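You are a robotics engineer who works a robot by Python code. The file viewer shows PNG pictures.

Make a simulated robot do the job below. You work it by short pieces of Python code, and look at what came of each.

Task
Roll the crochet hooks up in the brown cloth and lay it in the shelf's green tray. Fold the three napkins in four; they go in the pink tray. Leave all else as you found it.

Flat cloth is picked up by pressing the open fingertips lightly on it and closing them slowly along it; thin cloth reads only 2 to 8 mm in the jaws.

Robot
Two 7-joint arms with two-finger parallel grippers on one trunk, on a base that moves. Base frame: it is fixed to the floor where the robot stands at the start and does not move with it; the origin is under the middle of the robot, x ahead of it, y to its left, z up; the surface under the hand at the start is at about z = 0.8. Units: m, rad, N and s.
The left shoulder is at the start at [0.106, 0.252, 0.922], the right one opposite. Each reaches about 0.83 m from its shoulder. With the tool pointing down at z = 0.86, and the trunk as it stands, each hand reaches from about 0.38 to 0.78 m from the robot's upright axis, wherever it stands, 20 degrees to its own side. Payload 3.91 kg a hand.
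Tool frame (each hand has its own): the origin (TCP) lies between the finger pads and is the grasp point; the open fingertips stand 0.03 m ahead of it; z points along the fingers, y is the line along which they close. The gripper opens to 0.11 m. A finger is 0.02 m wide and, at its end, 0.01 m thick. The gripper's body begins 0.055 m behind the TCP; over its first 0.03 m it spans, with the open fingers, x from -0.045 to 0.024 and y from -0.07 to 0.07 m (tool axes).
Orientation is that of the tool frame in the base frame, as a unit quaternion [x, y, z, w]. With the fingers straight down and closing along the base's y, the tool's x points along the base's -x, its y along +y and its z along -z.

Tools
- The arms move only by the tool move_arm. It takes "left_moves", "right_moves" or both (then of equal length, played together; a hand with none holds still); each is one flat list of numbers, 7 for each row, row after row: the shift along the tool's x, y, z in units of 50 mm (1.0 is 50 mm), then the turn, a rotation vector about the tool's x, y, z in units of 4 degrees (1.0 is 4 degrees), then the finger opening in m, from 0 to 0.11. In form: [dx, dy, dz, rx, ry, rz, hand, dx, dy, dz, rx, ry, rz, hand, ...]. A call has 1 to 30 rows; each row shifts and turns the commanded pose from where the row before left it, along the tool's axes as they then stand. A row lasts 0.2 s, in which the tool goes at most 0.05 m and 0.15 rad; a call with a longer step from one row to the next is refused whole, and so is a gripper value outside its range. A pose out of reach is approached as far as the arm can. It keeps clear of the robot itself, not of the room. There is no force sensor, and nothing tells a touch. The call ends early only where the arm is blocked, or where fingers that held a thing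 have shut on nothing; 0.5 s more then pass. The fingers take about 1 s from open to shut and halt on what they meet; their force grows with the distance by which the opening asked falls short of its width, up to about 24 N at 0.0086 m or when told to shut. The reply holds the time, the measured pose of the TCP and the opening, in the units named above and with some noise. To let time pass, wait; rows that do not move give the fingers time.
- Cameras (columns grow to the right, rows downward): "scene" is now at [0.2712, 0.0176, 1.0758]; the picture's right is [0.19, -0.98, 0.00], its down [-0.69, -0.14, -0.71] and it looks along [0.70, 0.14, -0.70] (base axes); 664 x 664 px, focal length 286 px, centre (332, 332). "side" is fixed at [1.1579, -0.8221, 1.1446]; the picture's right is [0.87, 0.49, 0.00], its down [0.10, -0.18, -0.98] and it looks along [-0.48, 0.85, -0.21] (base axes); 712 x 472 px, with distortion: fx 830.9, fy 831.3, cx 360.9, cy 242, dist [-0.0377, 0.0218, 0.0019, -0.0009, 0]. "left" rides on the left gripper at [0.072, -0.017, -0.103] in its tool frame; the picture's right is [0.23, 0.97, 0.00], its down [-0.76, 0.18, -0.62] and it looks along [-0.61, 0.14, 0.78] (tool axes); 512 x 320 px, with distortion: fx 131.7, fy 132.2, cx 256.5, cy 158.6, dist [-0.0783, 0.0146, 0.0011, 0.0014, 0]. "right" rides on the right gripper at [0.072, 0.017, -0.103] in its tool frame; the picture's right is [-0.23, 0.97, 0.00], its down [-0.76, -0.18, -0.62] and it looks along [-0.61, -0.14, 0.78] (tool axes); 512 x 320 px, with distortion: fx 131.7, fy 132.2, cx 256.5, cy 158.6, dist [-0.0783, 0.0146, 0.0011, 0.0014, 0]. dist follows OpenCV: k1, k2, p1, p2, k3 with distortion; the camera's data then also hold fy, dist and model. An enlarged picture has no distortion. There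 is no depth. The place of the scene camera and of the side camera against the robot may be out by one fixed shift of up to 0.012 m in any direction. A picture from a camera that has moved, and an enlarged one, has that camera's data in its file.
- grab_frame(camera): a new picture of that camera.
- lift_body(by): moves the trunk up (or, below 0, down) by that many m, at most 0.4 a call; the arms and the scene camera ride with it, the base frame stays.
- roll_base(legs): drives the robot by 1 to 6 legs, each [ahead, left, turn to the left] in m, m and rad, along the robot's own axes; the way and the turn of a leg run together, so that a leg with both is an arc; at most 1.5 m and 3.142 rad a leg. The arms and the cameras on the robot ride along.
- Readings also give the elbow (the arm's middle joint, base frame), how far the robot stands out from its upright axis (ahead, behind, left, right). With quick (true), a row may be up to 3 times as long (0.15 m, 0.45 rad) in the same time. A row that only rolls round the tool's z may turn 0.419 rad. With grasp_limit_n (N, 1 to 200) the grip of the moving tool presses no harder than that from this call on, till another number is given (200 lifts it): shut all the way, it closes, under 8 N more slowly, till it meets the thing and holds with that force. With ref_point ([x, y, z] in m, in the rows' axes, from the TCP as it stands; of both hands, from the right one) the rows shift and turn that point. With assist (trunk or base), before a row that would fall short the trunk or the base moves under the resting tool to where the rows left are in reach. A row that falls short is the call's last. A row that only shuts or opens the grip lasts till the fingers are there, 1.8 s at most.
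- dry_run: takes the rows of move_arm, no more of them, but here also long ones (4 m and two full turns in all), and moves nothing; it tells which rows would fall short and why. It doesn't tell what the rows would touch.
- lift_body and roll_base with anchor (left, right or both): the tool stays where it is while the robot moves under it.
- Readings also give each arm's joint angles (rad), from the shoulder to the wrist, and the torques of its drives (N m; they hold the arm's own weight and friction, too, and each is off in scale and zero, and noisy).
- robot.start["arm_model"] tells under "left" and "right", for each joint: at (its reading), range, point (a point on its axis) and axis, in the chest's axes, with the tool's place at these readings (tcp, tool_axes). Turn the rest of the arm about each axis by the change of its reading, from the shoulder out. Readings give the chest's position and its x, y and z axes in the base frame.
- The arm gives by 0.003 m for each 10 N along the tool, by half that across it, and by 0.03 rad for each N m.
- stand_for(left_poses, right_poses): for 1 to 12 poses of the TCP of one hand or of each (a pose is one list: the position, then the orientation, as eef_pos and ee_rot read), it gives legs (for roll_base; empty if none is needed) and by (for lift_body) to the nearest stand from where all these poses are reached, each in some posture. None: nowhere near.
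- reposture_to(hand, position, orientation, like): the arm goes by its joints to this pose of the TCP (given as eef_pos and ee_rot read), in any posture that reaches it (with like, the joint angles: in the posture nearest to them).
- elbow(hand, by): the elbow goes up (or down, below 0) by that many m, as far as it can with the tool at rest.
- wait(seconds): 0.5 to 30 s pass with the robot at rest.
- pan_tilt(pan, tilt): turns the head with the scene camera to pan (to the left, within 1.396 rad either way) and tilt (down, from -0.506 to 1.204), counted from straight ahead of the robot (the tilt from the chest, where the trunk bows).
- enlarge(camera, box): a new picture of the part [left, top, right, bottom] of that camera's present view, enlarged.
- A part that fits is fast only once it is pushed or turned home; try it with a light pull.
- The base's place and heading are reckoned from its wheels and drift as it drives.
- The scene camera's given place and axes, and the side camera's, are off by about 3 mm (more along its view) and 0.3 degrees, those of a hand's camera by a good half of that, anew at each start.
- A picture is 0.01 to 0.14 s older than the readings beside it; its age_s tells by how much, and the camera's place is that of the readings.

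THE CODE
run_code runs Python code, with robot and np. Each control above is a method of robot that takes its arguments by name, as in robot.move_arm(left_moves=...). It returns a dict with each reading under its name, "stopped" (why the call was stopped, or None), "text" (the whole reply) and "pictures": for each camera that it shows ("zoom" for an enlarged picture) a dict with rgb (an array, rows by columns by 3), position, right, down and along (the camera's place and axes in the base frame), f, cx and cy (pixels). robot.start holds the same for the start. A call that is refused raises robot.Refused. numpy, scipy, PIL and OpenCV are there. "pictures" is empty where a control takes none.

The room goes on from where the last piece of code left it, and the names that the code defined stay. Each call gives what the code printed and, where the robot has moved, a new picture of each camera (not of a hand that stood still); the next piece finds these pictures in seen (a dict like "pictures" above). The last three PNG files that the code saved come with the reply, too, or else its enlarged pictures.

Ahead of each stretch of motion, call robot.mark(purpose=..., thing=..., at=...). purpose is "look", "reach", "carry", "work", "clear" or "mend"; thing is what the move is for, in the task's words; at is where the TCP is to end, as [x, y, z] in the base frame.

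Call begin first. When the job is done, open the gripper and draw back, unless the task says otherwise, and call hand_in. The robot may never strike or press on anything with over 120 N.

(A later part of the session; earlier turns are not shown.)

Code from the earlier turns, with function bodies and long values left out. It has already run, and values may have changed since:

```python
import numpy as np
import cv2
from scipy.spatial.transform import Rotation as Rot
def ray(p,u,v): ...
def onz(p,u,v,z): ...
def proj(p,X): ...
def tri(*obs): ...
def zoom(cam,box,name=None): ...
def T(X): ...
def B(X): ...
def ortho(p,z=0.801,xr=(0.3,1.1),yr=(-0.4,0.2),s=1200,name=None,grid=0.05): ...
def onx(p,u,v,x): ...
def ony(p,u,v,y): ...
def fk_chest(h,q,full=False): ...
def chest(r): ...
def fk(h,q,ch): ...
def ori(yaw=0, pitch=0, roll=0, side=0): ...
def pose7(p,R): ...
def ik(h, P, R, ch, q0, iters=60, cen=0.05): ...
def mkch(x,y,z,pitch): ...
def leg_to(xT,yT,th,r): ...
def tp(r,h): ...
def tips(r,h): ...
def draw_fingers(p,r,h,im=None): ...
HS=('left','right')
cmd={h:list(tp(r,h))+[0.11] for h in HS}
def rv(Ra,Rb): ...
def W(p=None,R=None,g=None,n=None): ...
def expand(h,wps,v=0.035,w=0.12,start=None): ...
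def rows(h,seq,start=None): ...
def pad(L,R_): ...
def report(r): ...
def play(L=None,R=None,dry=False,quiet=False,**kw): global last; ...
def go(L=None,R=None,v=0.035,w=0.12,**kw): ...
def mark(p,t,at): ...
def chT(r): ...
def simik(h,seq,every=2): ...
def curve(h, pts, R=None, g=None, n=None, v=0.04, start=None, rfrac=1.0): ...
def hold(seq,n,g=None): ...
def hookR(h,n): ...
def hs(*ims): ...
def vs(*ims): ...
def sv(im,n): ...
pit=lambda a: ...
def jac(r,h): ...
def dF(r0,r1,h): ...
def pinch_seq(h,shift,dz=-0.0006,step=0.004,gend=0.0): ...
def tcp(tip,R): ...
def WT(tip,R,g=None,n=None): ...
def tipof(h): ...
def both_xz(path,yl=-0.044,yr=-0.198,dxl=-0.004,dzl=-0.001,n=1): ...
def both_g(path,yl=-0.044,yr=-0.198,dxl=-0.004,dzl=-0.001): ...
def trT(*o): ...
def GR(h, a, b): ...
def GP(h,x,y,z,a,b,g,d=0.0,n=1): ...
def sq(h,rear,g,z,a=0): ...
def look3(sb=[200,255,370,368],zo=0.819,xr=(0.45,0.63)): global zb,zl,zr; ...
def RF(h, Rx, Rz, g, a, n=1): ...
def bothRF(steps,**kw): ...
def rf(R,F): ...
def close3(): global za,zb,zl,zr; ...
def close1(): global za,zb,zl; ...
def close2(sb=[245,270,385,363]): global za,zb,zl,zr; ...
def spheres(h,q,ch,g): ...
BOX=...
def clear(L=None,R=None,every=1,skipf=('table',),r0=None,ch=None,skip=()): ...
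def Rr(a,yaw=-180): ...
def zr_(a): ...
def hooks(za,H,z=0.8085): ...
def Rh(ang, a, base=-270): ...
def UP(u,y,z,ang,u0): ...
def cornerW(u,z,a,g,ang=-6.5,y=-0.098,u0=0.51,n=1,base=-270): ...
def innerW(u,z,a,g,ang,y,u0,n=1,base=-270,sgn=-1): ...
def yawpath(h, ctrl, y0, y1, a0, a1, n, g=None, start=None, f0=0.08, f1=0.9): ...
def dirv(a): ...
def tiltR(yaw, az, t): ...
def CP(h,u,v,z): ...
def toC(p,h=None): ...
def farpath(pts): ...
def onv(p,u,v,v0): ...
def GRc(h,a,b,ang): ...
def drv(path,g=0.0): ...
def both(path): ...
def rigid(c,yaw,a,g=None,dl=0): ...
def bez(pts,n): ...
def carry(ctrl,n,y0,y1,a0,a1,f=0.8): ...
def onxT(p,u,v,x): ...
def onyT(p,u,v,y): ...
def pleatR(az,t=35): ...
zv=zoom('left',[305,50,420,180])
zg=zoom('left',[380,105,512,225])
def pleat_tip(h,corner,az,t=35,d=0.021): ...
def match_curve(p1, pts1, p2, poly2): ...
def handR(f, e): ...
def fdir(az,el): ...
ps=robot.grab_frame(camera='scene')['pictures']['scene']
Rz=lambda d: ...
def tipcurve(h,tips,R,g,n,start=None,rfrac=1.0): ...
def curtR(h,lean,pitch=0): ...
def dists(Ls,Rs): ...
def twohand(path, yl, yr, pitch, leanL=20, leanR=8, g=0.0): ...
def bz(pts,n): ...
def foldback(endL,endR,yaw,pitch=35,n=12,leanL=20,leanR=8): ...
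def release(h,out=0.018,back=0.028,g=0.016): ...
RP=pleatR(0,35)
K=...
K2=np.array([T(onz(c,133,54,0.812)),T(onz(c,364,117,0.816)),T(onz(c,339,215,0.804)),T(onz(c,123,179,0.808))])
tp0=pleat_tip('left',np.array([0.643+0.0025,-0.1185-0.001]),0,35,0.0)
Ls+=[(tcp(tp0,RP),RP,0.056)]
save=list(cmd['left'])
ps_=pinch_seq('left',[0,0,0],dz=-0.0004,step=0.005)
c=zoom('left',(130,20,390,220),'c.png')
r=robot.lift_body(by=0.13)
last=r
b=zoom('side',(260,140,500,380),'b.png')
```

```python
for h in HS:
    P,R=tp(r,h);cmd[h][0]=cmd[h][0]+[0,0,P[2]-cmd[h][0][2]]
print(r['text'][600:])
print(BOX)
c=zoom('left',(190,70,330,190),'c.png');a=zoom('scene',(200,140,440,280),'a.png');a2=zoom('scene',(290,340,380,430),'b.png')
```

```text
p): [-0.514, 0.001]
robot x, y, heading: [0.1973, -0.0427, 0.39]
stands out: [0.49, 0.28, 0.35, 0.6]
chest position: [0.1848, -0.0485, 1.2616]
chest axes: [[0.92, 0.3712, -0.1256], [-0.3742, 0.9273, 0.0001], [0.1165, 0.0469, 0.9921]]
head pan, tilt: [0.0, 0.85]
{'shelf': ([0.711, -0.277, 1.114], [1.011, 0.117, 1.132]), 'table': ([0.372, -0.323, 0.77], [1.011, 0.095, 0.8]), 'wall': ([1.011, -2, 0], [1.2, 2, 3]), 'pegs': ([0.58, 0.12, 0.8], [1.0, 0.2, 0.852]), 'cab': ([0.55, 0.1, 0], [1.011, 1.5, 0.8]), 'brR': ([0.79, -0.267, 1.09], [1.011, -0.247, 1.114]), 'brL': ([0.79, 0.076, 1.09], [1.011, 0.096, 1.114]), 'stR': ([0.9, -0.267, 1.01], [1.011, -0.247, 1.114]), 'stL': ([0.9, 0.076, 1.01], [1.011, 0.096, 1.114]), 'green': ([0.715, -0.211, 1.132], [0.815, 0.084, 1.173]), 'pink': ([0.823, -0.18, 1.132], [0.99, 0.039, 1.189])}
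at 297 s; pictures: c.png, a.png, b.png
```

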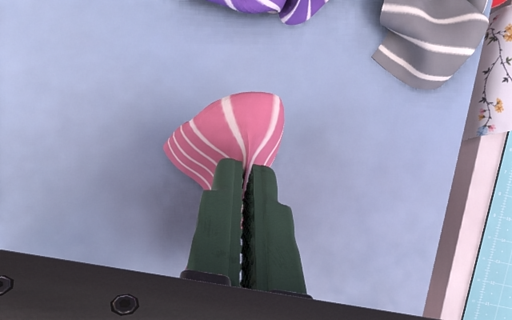

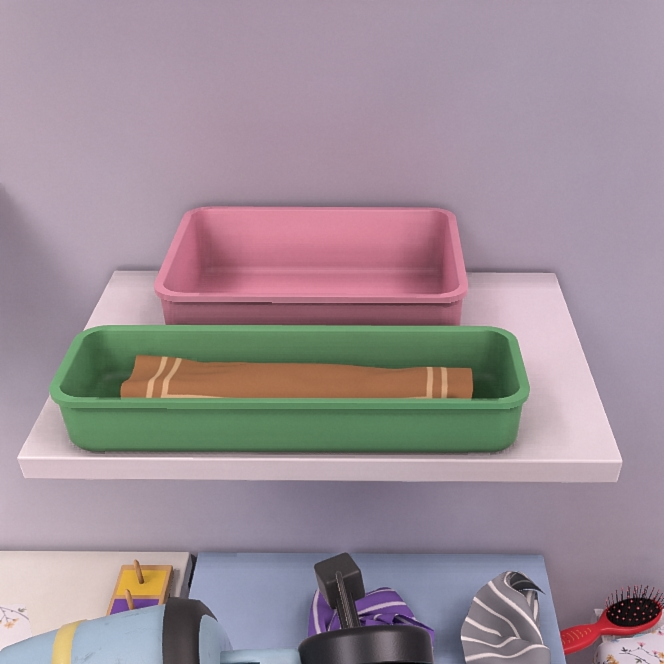

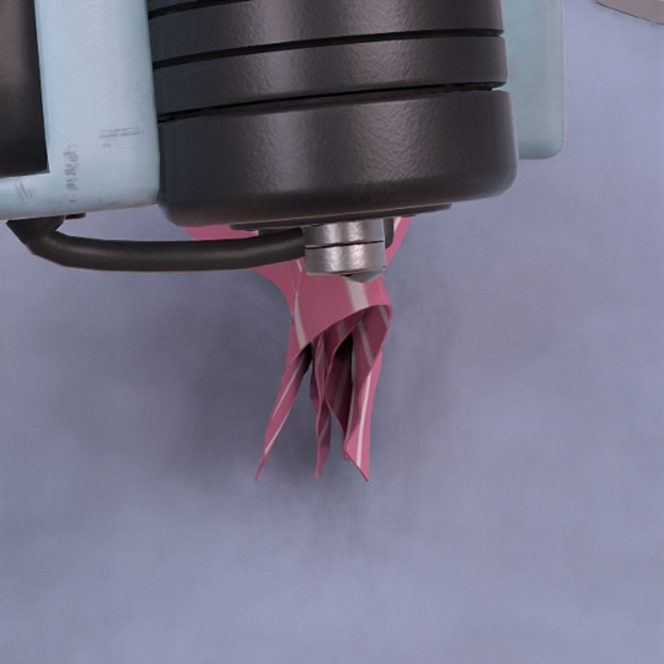

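```python
print('leg foot',T(onz(ps,447,620,0.0)),'cab toe',T(onz(ps,100,511,0.0)),T(onz(ps,100,511,0.1)))
for k,v in robot.start.items():
    if k not in('pictures','arm_model','text'): print(k,v)
s=robot.grab_frame(camera='side')['pictures']['side']
print('knee',onyT(s,104,420,-0.17),onyT(s,90,330,-0.17),onyT(s,122,205,-0.2),'panel',onyT(s,352,420,0.1))
sv(vs(hs(cv2.resize(robot.grab_frame(camera='scene')['pictures']['scene']['rgb'][380:664],None,fx=1.5,fy=1.5)),cv2.resize(ps['rgb'][430:664],None,fx=1.5,fy=1.5)),'a.png')
e=zoom('right',(0,0,260,200),'b.png')
```

```text
leg foot [ 0.2925 -0.476   0.    ] cab toe [0.582  0.7799 0.    ] [0.566  0.7101 0.1   ]
stopped None
time 0.0
left_eef_pos [0.4633, 0.3772, 0.9693]
left_ee_rot [0.004, 1.0, -0.002, 0.002]
left_grip_width 0.11
left_joint angles [2.901, 1.14, -1.628, 1.798, 1.967, -2.0, 0.731]
left_joint torques [10.9, -6.54, 6.86, -2.07, 0.16, 0.01, -0.09]
left_elbow [0.241, 0.5418, 1.0199]
right_eef_pos [0.5161, -0.0605, 1.061]
right_ee_rot [-0.003, 1.0, 0.0, 0.0]
right_grip_width 0.11
right_joint angles [2.845, 0.225, -1.401, 1.218, -1.101, 2.014, -1.997]
right_joint torques [16.04, 1.2, 8.54, -1.16, -0.18, -0.13, 0.01]
right_elbow [0.3808, -0.297, 1.1069]
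trunk travel left (down, up) [-0.183, 0.331]
robot x, y, heading [-0.0001, 0.0003, 0.002]
stands out [0.57, 0.32, 0.61, 0.37]
chest position [0.0905, -0.0001, 0.9353]
chest axes [[0.7664, 0.0, -0.6423], [0.0, 1.0, 0.0], [0.6423, 0.0, 0.7664]]
head pan, tilt [0.195, 0.78]
knee [ 0.2709 -0.17    0.6619] [ 0.2598 -0.17    0.7929] [ 0.33  -0.2    0.972] panel [0.5813 0.1    0.5616]
at 297 s; pictures: a.png, b.png
```

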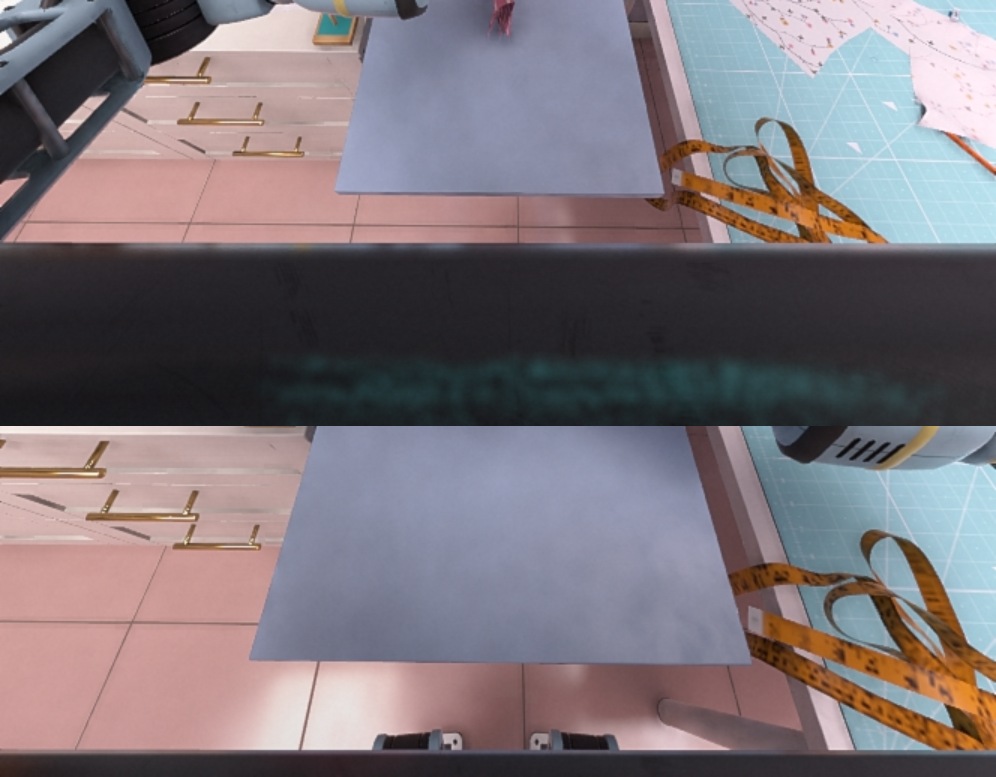

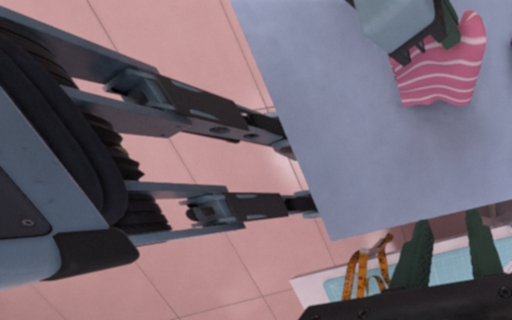

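```python
def trayR(pitch,lean): return Rot.from_euler('x',-lean,degrees=True).as_matrix()@pleatR(0,pitch)
print(trayR(35,15)[:,2])
ch0=chT(last);DX=0.085;ch1=(ch0[0]+[DX,0,0],ch0[1])
L5=tipcurve('left',[(0.60,-0.118,1.0),(0.59,-0.13,1.31),(0.70,-0.135,1.32)],trayR(37,0),0.0,14)
q=clear(L5,None)
sv_=[list(cmd[h]) for h in HS]
st=(L5[-1][0]+[DX,0,0],L5[-1][1],0.0);cmd['left']=list(st);cmd['right']=[cmd['right'][0]+[DX,0,0],cmd['right'][1],cmd['right'][2]]
r1=dict(last);r1['left_joint angles']=q['left']
L6=tipcurve('left',[(0.92,-0.14,1.325),(0.928,-0.145,1.31),(0.928,-0.14,1.255)],trayR(38,10),0.0,8)
L6+=tipcurve('left',[(0.928,-0.125,1.225),(0.928,-0.06,1.19),(0.928,-0.025,1.165)],trayR(33,15),0.0,8,start=L6[-1])
clear(L6,[tuple(cmd['right'])],r0=r1,ch=ch1,skip=('pink',))
for h,s_ in zip(HS,sv_): cmd[h]=s_
```

```text
[ 0.5736 -0.212  -0.7912]
{} jointmargin {'left': np.float64(0.4)}
{('left', 'shelf'): (np.float64(0.028), 15, 'fing')} jointmargin {'left': np.float64(0.29), 'right': np.float64(0.36)}
at 297 s; pictures: none, as the robot has not moved
```

```python
BOX.update({'pn':([0.823,-0.18,1.132],[0.835,0.039,1.191]),'pf':([0.984,-0.18,1.132],[0.996,0.039,1.191]),'pl':([0.823,0.028,1.132],[0.996,0.04,1.191]),'pr':([0.823,-0.182,1.132],[0.996,-0.17,1.191])})
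L5=tipcurve('left',[(0.61,-0.118,1.05),(0.60,-0.13,1.32),(0.70,-0.135,1.325)],trayR(37,0),0.0,14)
print(np.round([p+0.03*R_[:,2] for p,R_,g in L5],3));play(L5,None,dry=True)
```

```text
[[ 0.647 -0.119  0.952]
 [ 0.64  -0.119  0.977]
 [ 0.634 -0.12   1.005]
 [ 0.629 -0.12   1.037]
 [ 0.625 -0.121  1.071]
 [ 0.623 -0.122  1.107]
 [ 0.622 -0.124  1.144]
 [ 0.623 -0.125  1.18 ]
 [ 0.627 -0.127  1.216]
 [ 0.634 -0.129  1.249]
 [ 0.645 -0.13   1.28 ]
 [ 0.66  -0.132  1.304]
 [ 0.68  -0.134  1.32 ]
 [ 0.7   -0.135  1.325]]
14 rows: every row is in reach
at 297 s; pictures: scene, side
```

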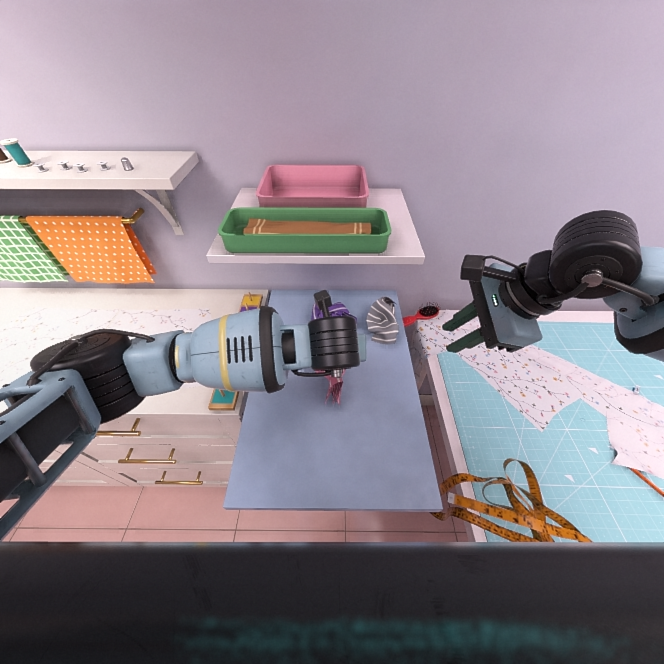

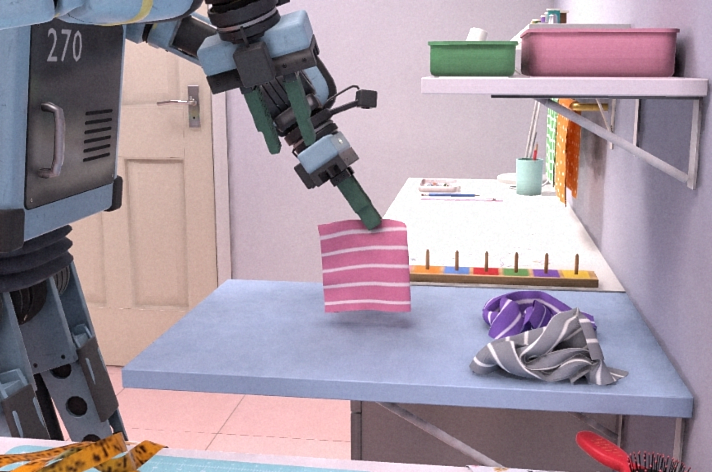

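```python
mark('carry','pink napkin',(0.91,-0.03,1.19))
r=play(L5,None)
r=robot.roll_base(legs=[[0.085,0.0,0.0]]);last=r;print(r['stopped'],r['robot x, y, heading'])
for h in HS:
    P,R=tp(r,h);print(h,P-cmd[h][0],np.degrees(np.linalg.norm(rv(R,cmd[h][1]))))
print(chT(r))
c=zoom('left',(130,0,390,200),'c.png');a=zoom('scene',(170,130,470,430),'a.png');b=zoom('side',(400,0,712,130),'b.png')
```

```text
l P [ 0.6805 -0.1344  1.3525] err [-1.5  0.6  3.5] rot0.3 g 0.0028 q [ 2.09  0.09 -1.34  1.35 -1.86  1.7   1.2 ] elb [0.48 0.14 1.4 ]
r P [ 0.5791 -0.3204  1.0872] err [ 1.4 -0.2  2.9] rot0.2 g 0.0283 q [ 1.29  1.02 -1.08  2.14 -1.72  1.37 -0.56] elb [ 0.36 -0.63  1.19]
None [0.2801, -0.0095, 0.385]
left [0.0846 0.0014 0.0039] 0.28665610679099063
right [0.0882 0.0001 0.0037] 0.23111242370501162
(array([ 0.2396, -0.1129,  1.2622]), array([[ 0.9925, -0.004 ,  0.1219],
       [ 0.004 ,  1.    ,  0.0005],
       [-0.1219,  0.    ,  0.9925]]))
at 303 s; pictures: scene, right, left, side, c.png, a.png, b.png
```

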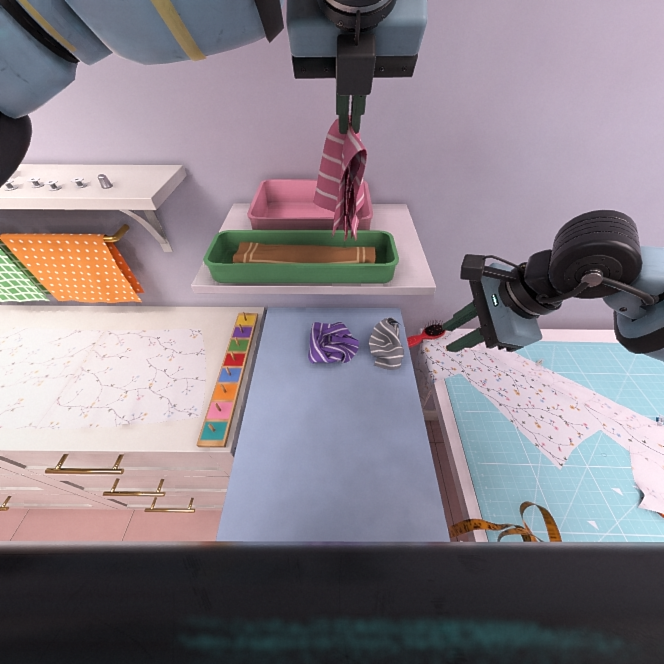

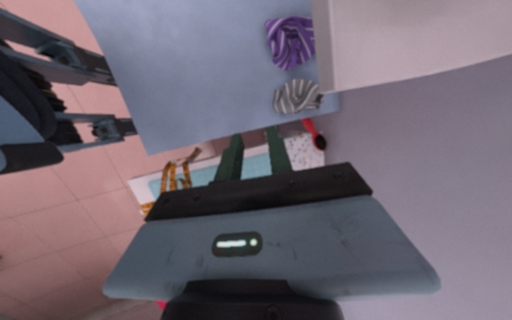

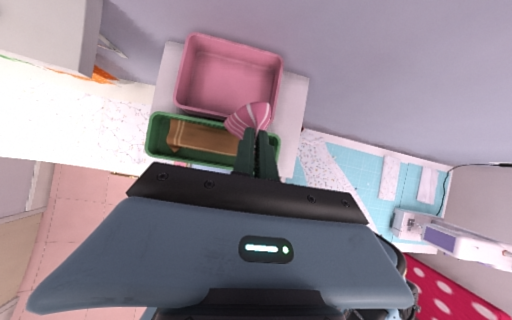

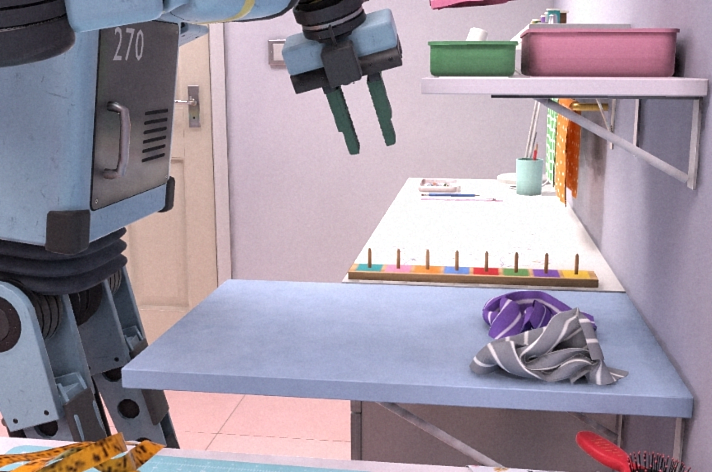

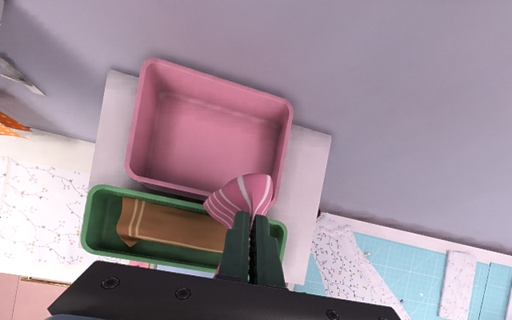

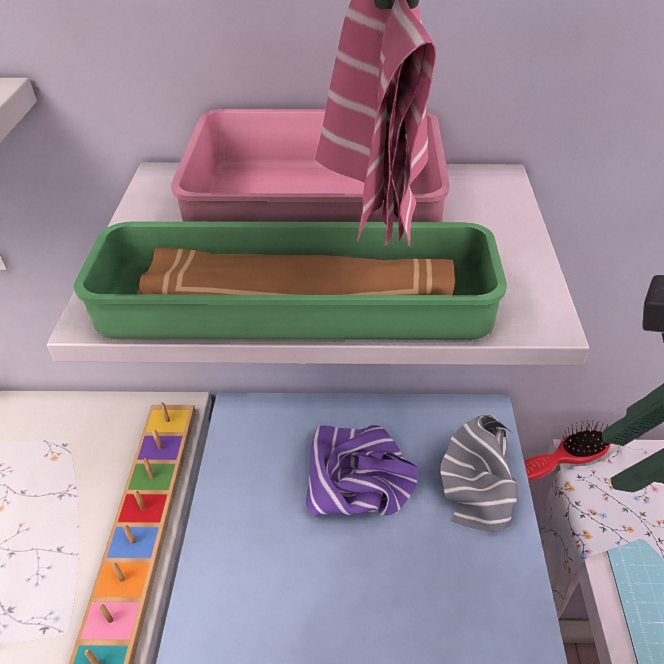

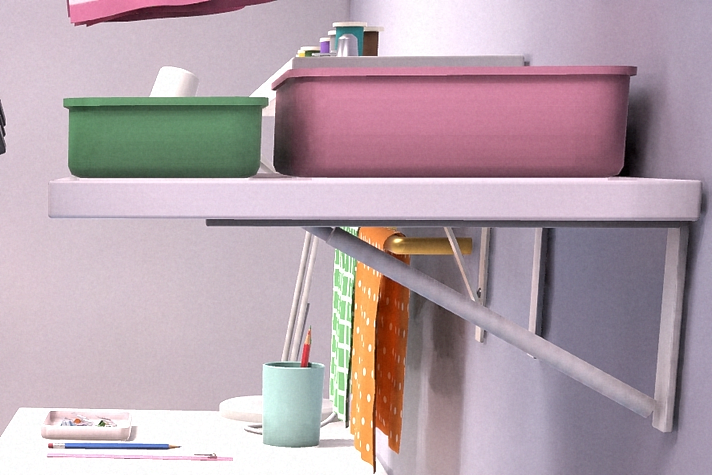

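```python
TERR={'left':np.array([-0.0018,0.0007,0.0004]),'right':np.array([0.0008,-0.001,0.0])}
for h in HS:
    P,R=tp(r,h);cmd[h][0]=P-TERR[h];cmd[h][1]=Rz(np.degrees(-0.005))@cmd[h][1]
c=zoom('left',(160,20,310,160))
i1=ortho(c,1.19,(0.80,1.02),(-0.21,0.07),2200,None,0.02);i2=ortho(c,1.137,(0.80,1.02),(-0.21,0.07),2200,None,0.02)
sv(hs(i1,i2),'a.png')
s=robot.grab_frame(camera='side')['pictures']['side']
print('napkin bottom',onyT(b,70,24,-0.135),onyT(b,270,2,-0.135),tipof('left'))
print('rim',onyT(b,286,69,-0.18),onyT(b,637,67,-0.18), 'shelf',onyT(b,49,181,-0.277))
```

```text
napkin bottom [ 0.715  -0.135   1.2143] [ 0.8216 -0.135   1.2247] [ 0.7864 -0.1344  1.3285]
rim [ 0.8289 -0.18    1.188 ] [ 1.0024 -0.18    1.1879] shelf [ 0.7138 -0.277   1.1324]
at 303 s; pictures: a.png
```

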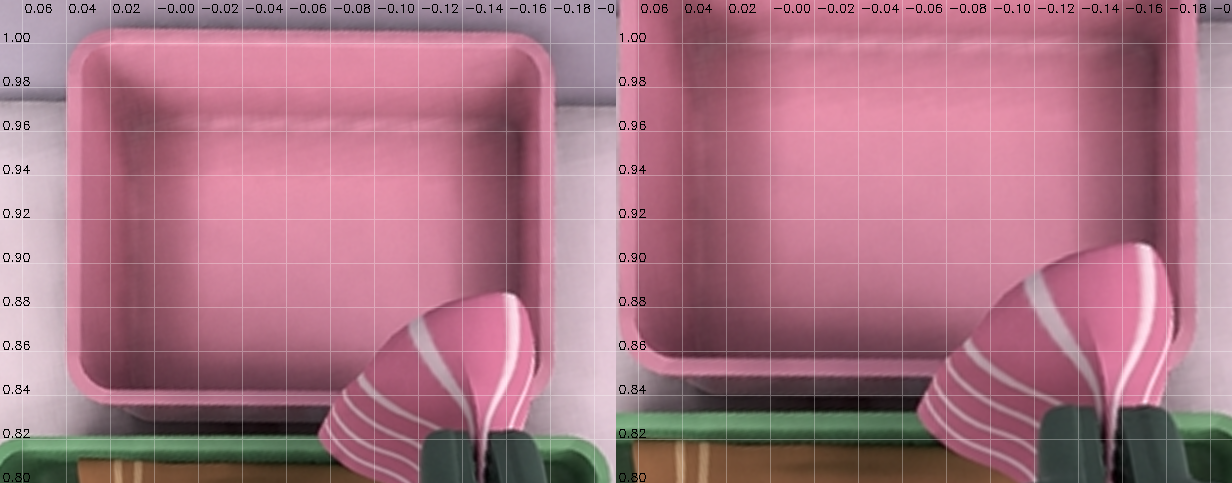

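```python
BOX.update({'pn':([0.833,-0.18,1.132],[0.843,0.04,1.191]),'pf':([0.998,-0.18,1.132],[1.008,0.04,1.191]),'pl':([0.833,0.032,1.132],[1.008,0.041,1.191]),'pr':([0.833,-0.183,1.132],[1.008,-0.174,1.191]),'green':([0.72,-0.211,1.132],[0.828,0.084,1.173])})
L6=tipcurve('left',[(0.86,-0.08,1.335),(0.935,-0.015,1.345),(0.932,-0.022,1.265)],trayR(37,0),0.0,9)
L7=tipcurve('left',[(0.932,-0.045,1.235),(0.932,-0.10,1.205),(0.932,-0.122,1.168)],trayR(37,-6),0.0,9,start=L6[-1])
print(np.round([p+0.03*R_[:,2] for p,R_,g in L6+L7],3))
clear(L6+L7,None,skip=('pink',));play(L6+L7,None,dry=True)
```

```text
[[ 0.801 -0.124  1.33 ]
 [ 0.819 -0.11   1.331]
 [ 0.84  -0.093  1.333]
 [ 0.863 -0.075  1.333]
 [ 0.886 -0.056  1.33 ]
 [ 0.908 -0.039  1.321]
 [ 0.924 -0.026  1.304]
 [ 0.931 -0.022  1.283]
 [ 0.932 -0.022  1.265]
 [ 0.932 -0.029  1.256]
 [ 0.932 -0.04   1.246]
 [ 0.932 -0.052  1.235]
 [ 0.932 -0.066  1.224]
 [ 0.932 -0.081  1.212]
 [ 0.932 -0.094  1.2  ]
 [ 0.932 -0.106  1.188]
 [ 0.932 -0.116  1.177]
 [ 0.932 -0.122  1.168]]
{('left', 'shelf'): (np.float64(0.031), 17, 'fing'), ('left', 'pn'): (np.float64(0.02), 17, 'box'), ('left', 'pr'): (np.float64(0.027), 17, 'body')} jointmargin {'left': np.float64(0.3)}
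18 rows: every row is in reach
at 303 s; pictures: scene, side
```

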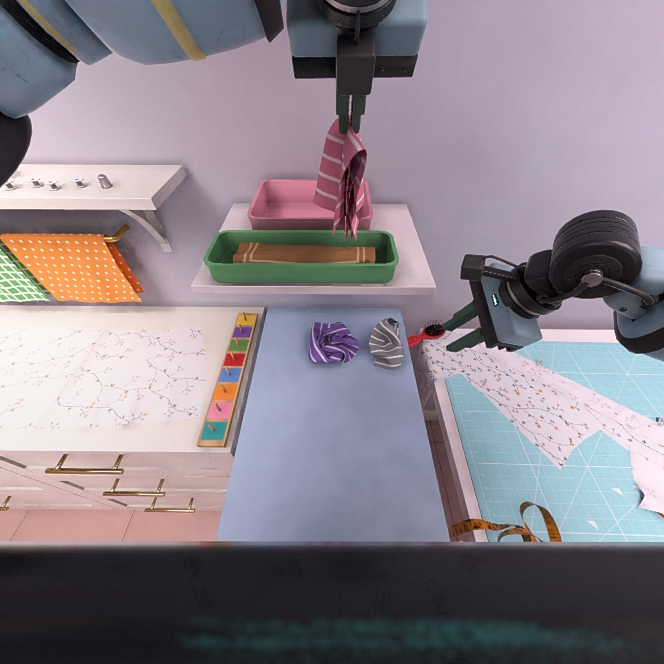

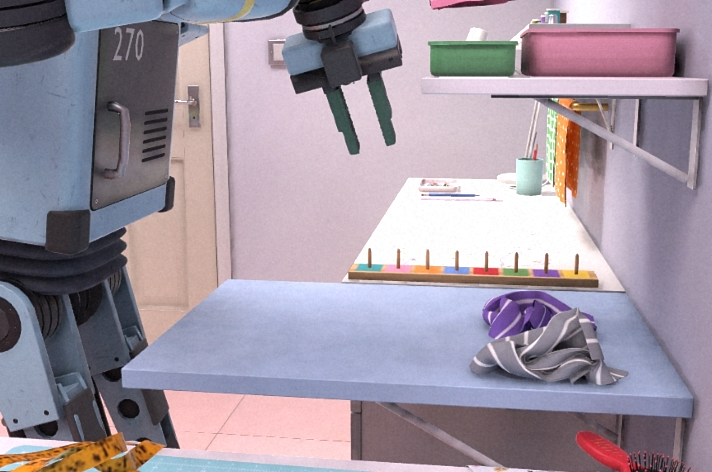

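```python
mark('carry','pink napkin',L7[-1][0])
r=play(L6+L7,None)
c=zoom('left',(110,20,370,230),'c.png');a=zoom('scene',(230,130,410,260),'a.png')
```

```text
l P [ 0.9138 -0.1237  1.192 ] err [-0.2  0.8  0.2] rot0.4 g 0.0031 q [ 1.83 -0.09 -1.52  0.8  -2.06  1.35  0.89] elb [0.59 0.08 1.3 ]
r P [ 0.6669 -0.3204  1.0877] err [ 1.8 -1.2 -0.3] rot0.5 g 0.0283 q [ 1.29  1.02 -1.08  2.14 -1.72  1.37 -0.56] elb [ 0.45 -0.63  1.19]
at 307 s; pictures: scene, left, side, c.png, a.png
```

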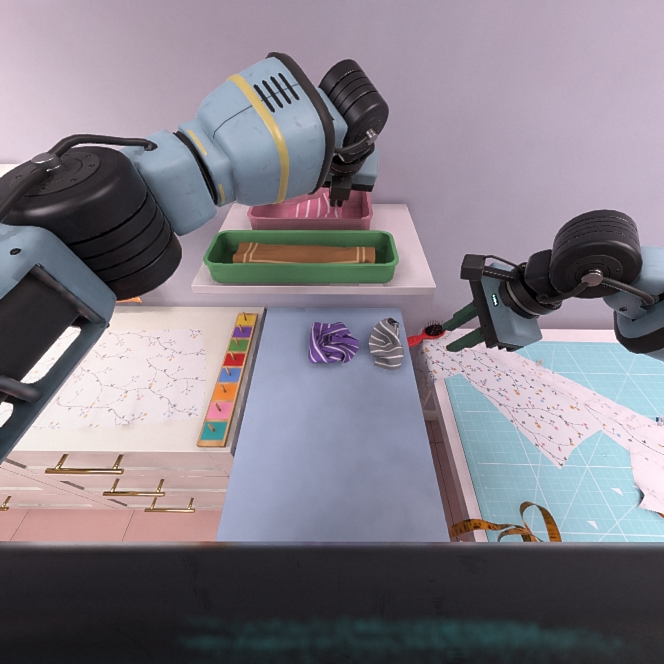

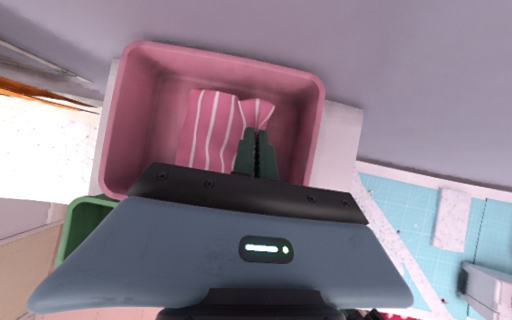

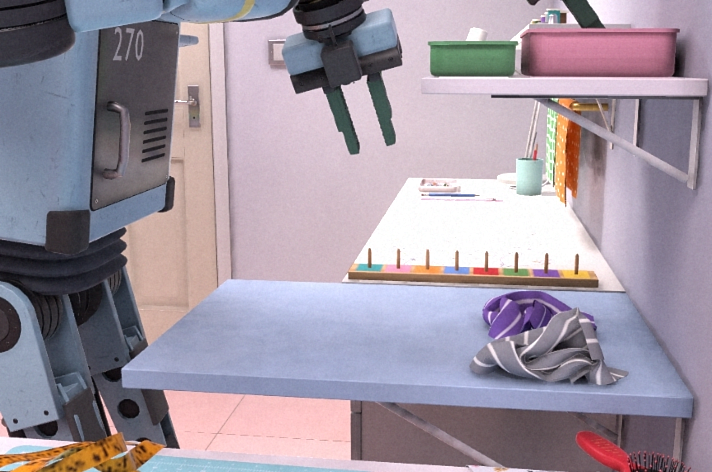

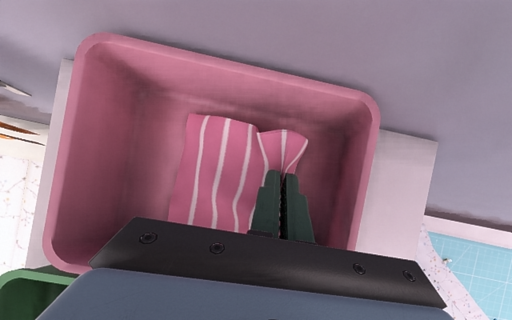

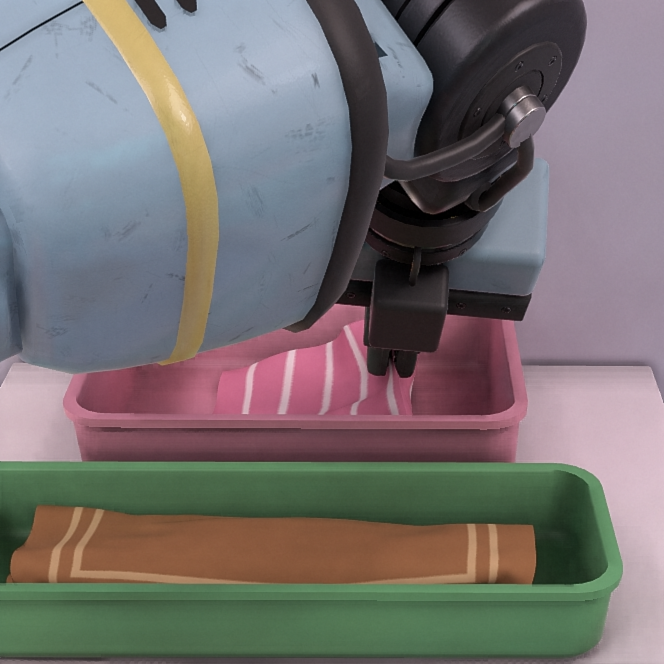

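```python
print(T(onz(c,188,113,1.145)),T(onz(c,168,220,1.143)))
t=tipof('left');Rc=cmd['left'][1]
L8=[(tcp(t+d,Rc),Rc,0.03) for d in ([0,-0.002,-0.001],[0,-0.006,-0.002],[0,-0.011,0.0],[-0.002,-0.015,0.008],[-0.008,-0.016,0.022])]
L8+=tipcurve('left',[t+[-0.03,-0.012,0.07],(0.83,-0.09,1.28)],trayR(37,0),0.03,5,start=L8[-1])
clear(L8,None,skip=('pink',));play(L8,None,dry=True)
```

```text
[ 0.9827 -0.0225  1.145 ] [ 0.8797 -0.0206  1.143 ]
{('left', 'shelf'): (np.float64(0.028), 1, 'fing'), ('left', 'green'): (np.float64(0.039), 1, 'box'), ('left', 'pn'): (np.float64(0.018), 1, 'box'), ('left', 'pr'): (np.float64(0.006), 3, 'fing')} jointmargin {'left': np.float64(0.25)}
10 rows: every row is in reach
at 307 s; pictures: scene, side
```

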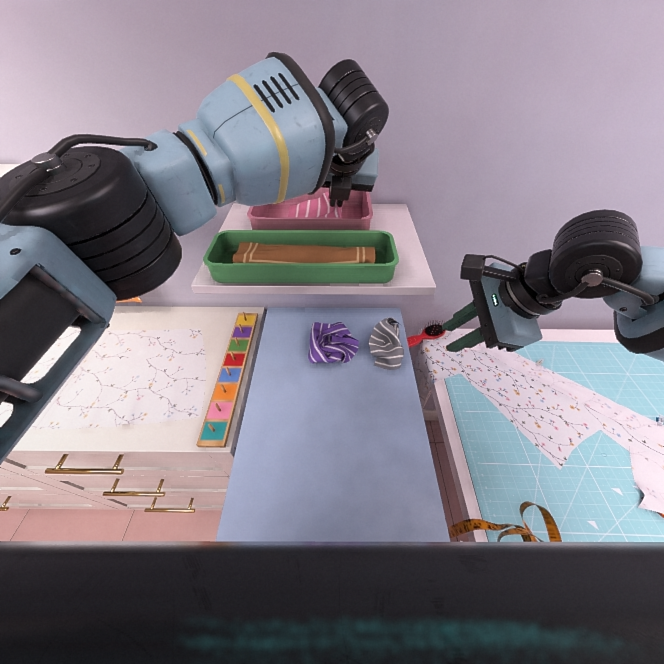

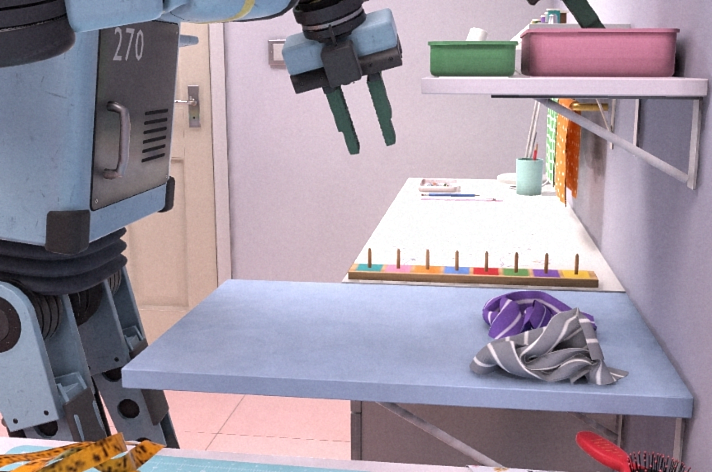

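```python
L8=[(tcp(t+d,Rc),Rc,0.024) for d in ([0,-0.002,-0.001],[0,-0.005,-0.002],[0,-0.009,0.0],[-0.002,-0.011,0.008],[-0.008,-0.012,0.022])]
L8+=tipcurve('left',[t+[-0.03,-0.010,0.07],(0.83,-0.09,1.28)],trayR(37,0),0.024,5,start=L8[-1])
clear(L8,None,skip=('pink',))
mark('clear','pink napkin',L8[-1][0])
r=play(L8,None)
c=zoom('left',(140,0,360,170),'c.png');a=zoom('scene',(230,130,410,260),'a.png')
```

```text
{('left', 'shelf'): (np.float64(0.028), 1, 'fing'), ('left', 'green'): (np.float64(0.039), 1, 'box'), ('left', 'pn'): (np.float64(0.018), 1, 'box'), ('left', 'pr'): (np.float64(0.013), 3, 'fing')} jointmargin {'left': np.float64(0.26)}
l P [ 0.8109 -0.0896  1.304 ] err [-1.   0.4  0. ] rot0.2 g 0.0241 q [ 1.99  0.2  -1.38  1.39 -1.93  1.62  1.14] elb [0.58 0.18 1.36]
r P [ 0.667  -0.3206  1.0874] err [ 1.9 -1.4 -0.6] rot0.5 g 0.0283 q [ 1.29  1.02 -1.08  2.14 -1.72  1.37 -0.56] elb [ 0.45 -0.63  1.19]
at 310 s; pictures: scene, left, side, c.png, a.png
```

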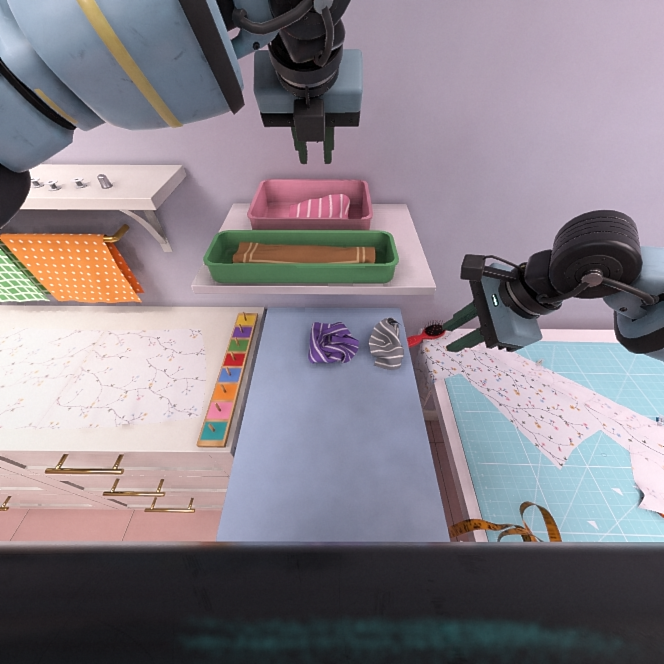

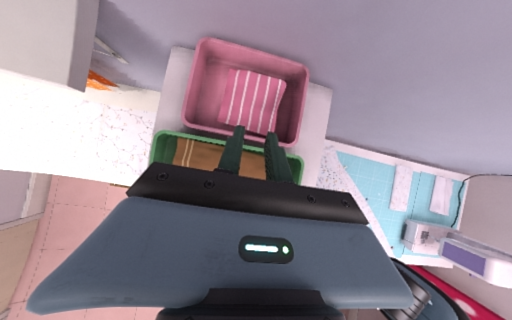

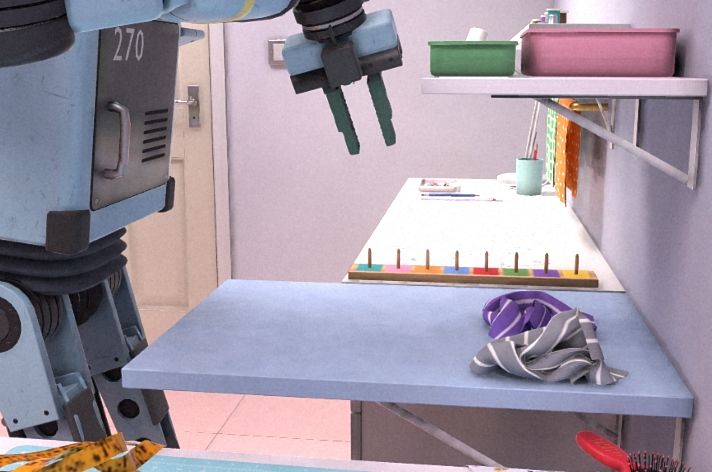

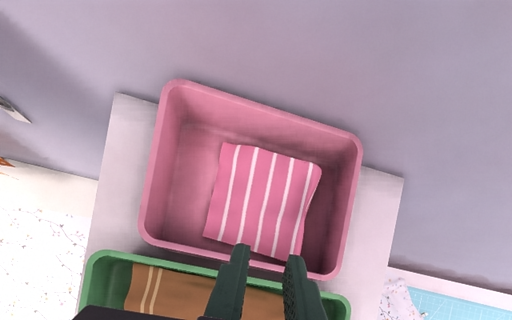

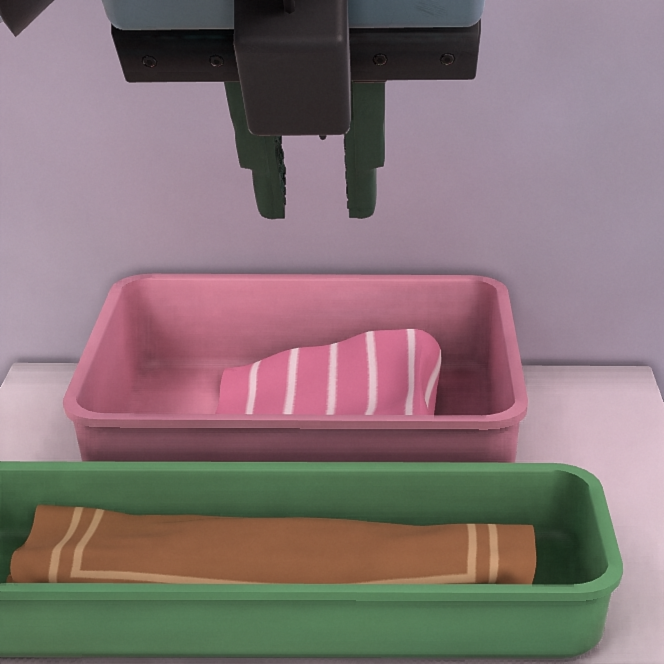

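```python
c=zoom('left',(200,55,300,140),'c.png');a=zoom('scene',(280,180,360,235),'a.png')
z1=zoom('scene',(300,305,410,380));z2=zoom('side',(465,280,635,395));z3=zoom('right',(255,5,335,125))
sv(vs(hs(z1['rgb'],z3['rgb']),z2['rgb']),'b.png')
```

```text
at 310 s; pictures: c.png, a.png, b.png
```

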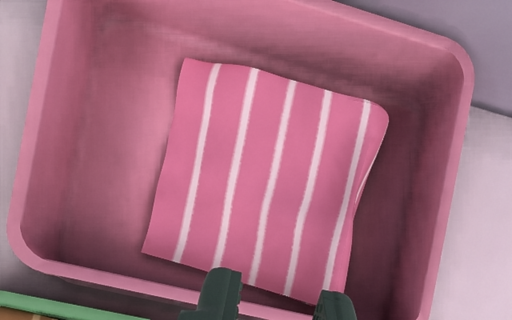

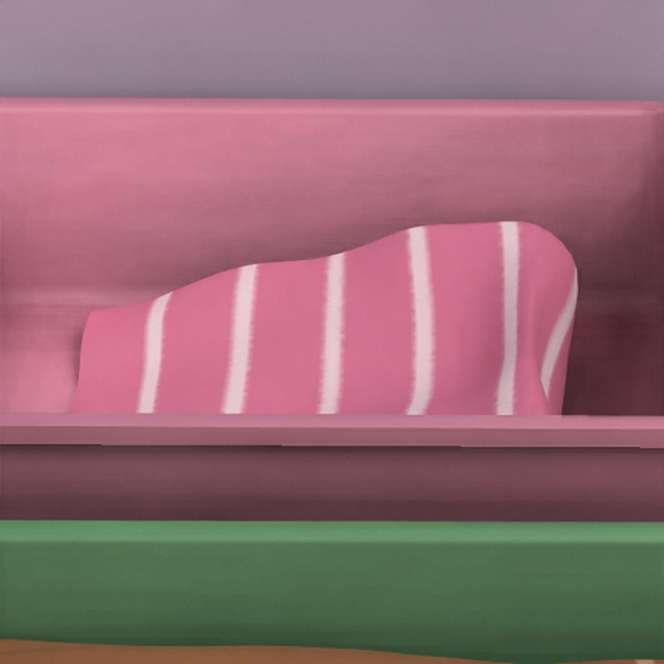

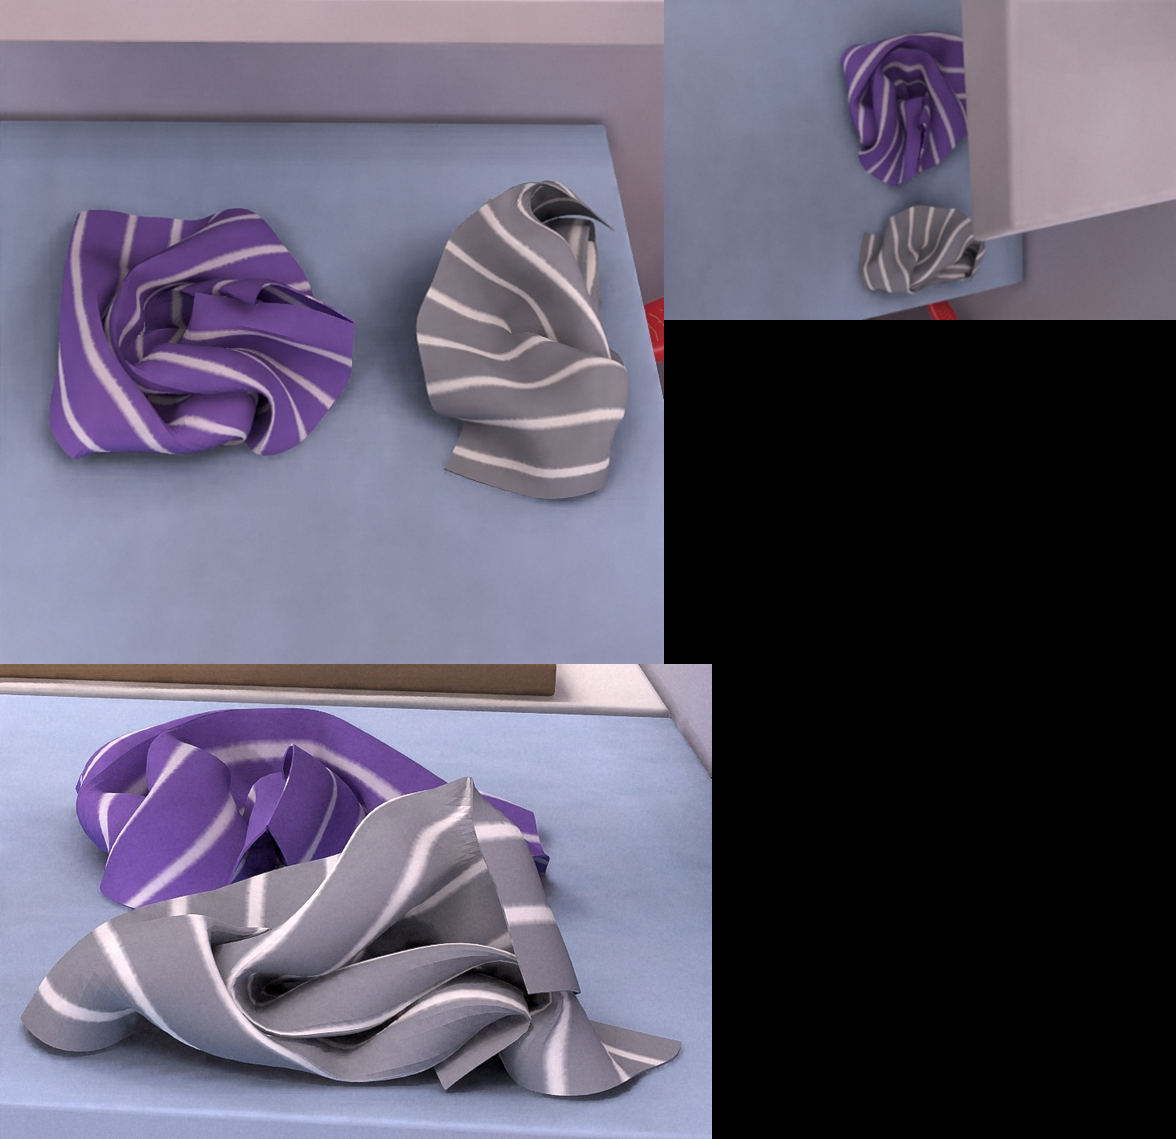

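```python
for p,q in [((92,310),(185,58)),((165,293),(218,63)),((250,265),(255,68)),((338,253),(293,80)),((418,227),(329,90)),((510,221),(368,100))]: print(trT((a,*p),(c,*q)))
print(T(onz(c,142,252,1.143)))
z1=zoom('scene',(305,313,365,373),'a.png');z1g=zoom('scene',(358,312,418,372),'b.png');z3=zoom('right',(258,10,328,75),'c.png')
```

```text
(array([ 0.9875, -0.0192,  1.1393]), [0.0006, 0.0006])
(array([ 0.9869, -0.0393,  1.1442]), [0.0007, 0.0007])
(array([ 0.9846, -0.0622,  1.1527]), [0.0002, 0.0002])
(array([ 0.9809, -0.0855,  1.1575]), [0.0001, 0.0001])
(array([ 0.9752, -0.1064,  1.1666]), [0.0, 0.0])
(array([ 0.9747, -0.1298,  1.1683]), [0.0001, 0.0001])
[ 0.8664 -0.0161  1.143 ]
at 310 s; pictures: a.png, b.png, c.png
```

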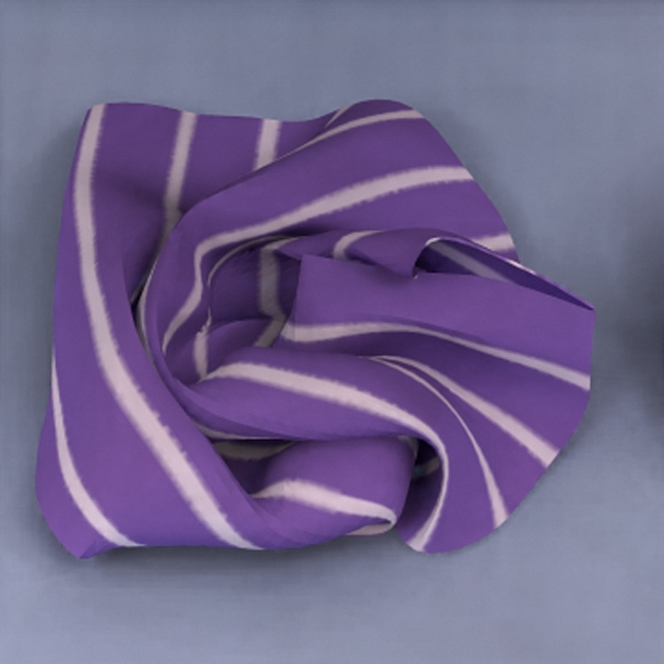

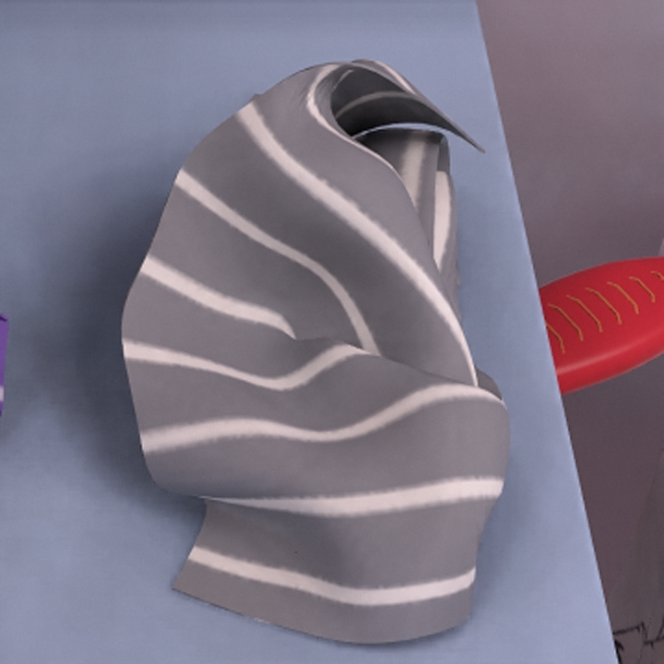

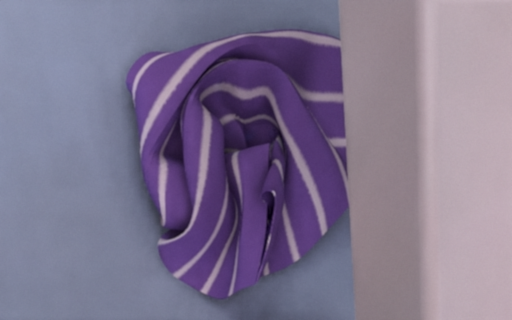

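```python
for nm,p,q in [('corner',(302,255),(270,143)),('stripe end',(287,333),(235,152)),('hem mid',(412,277),(265,193)),('hem end',(594,308),(232,295)),('back fold',(432,238),(274,192)),('back stripe',(345,238),(277,162)),('roll',(230,370),(206,112)),('far roll',(203,245),(268,90))]:
    print(nm,trT((z1,*p),(z3,*q)))
z2=zoom('side',(478,283,600,345),'b.png')
sv(cv2.resize(z3['rgb'][60:300,150:350],None,fx=4,fy=4,interpolation=cv2.INTER_CUBIC),'c.png')
sv(hs(zv['rgb'],zg['rgb']),'a.png')
```

```text
corner (array([ 0.8732, -0.1102,  0.8264]), [0.0023, 0.0023])
stripe end (array([ 0.8561, -0.1066,  0.8156]), [0.0018, 0.0018])
hem mid (array([ 0.8638, -0.1371,  0.8303]), [0.0032, 0.0032])
hem end (array([ 0.8386, -0.1847,  0.8381]), [0.005, 0.005])
back fold (array([ 0.863 , -0.1422,  0.8444]), [0.0019, 0.0019])
back stripe (array([ 0.8755, -0.1212,  0.8296]), [0.0017, 0.0017])
roll (array([ 0.8323, -0.0929,  0.831 ]), [0.0021, 0.0021])
far roll (array([ 0.8739, -0.0855,  0.8289]), [0.0019, 0.0019])
at 310 s; pictures: b.png, c.png, a.png
```

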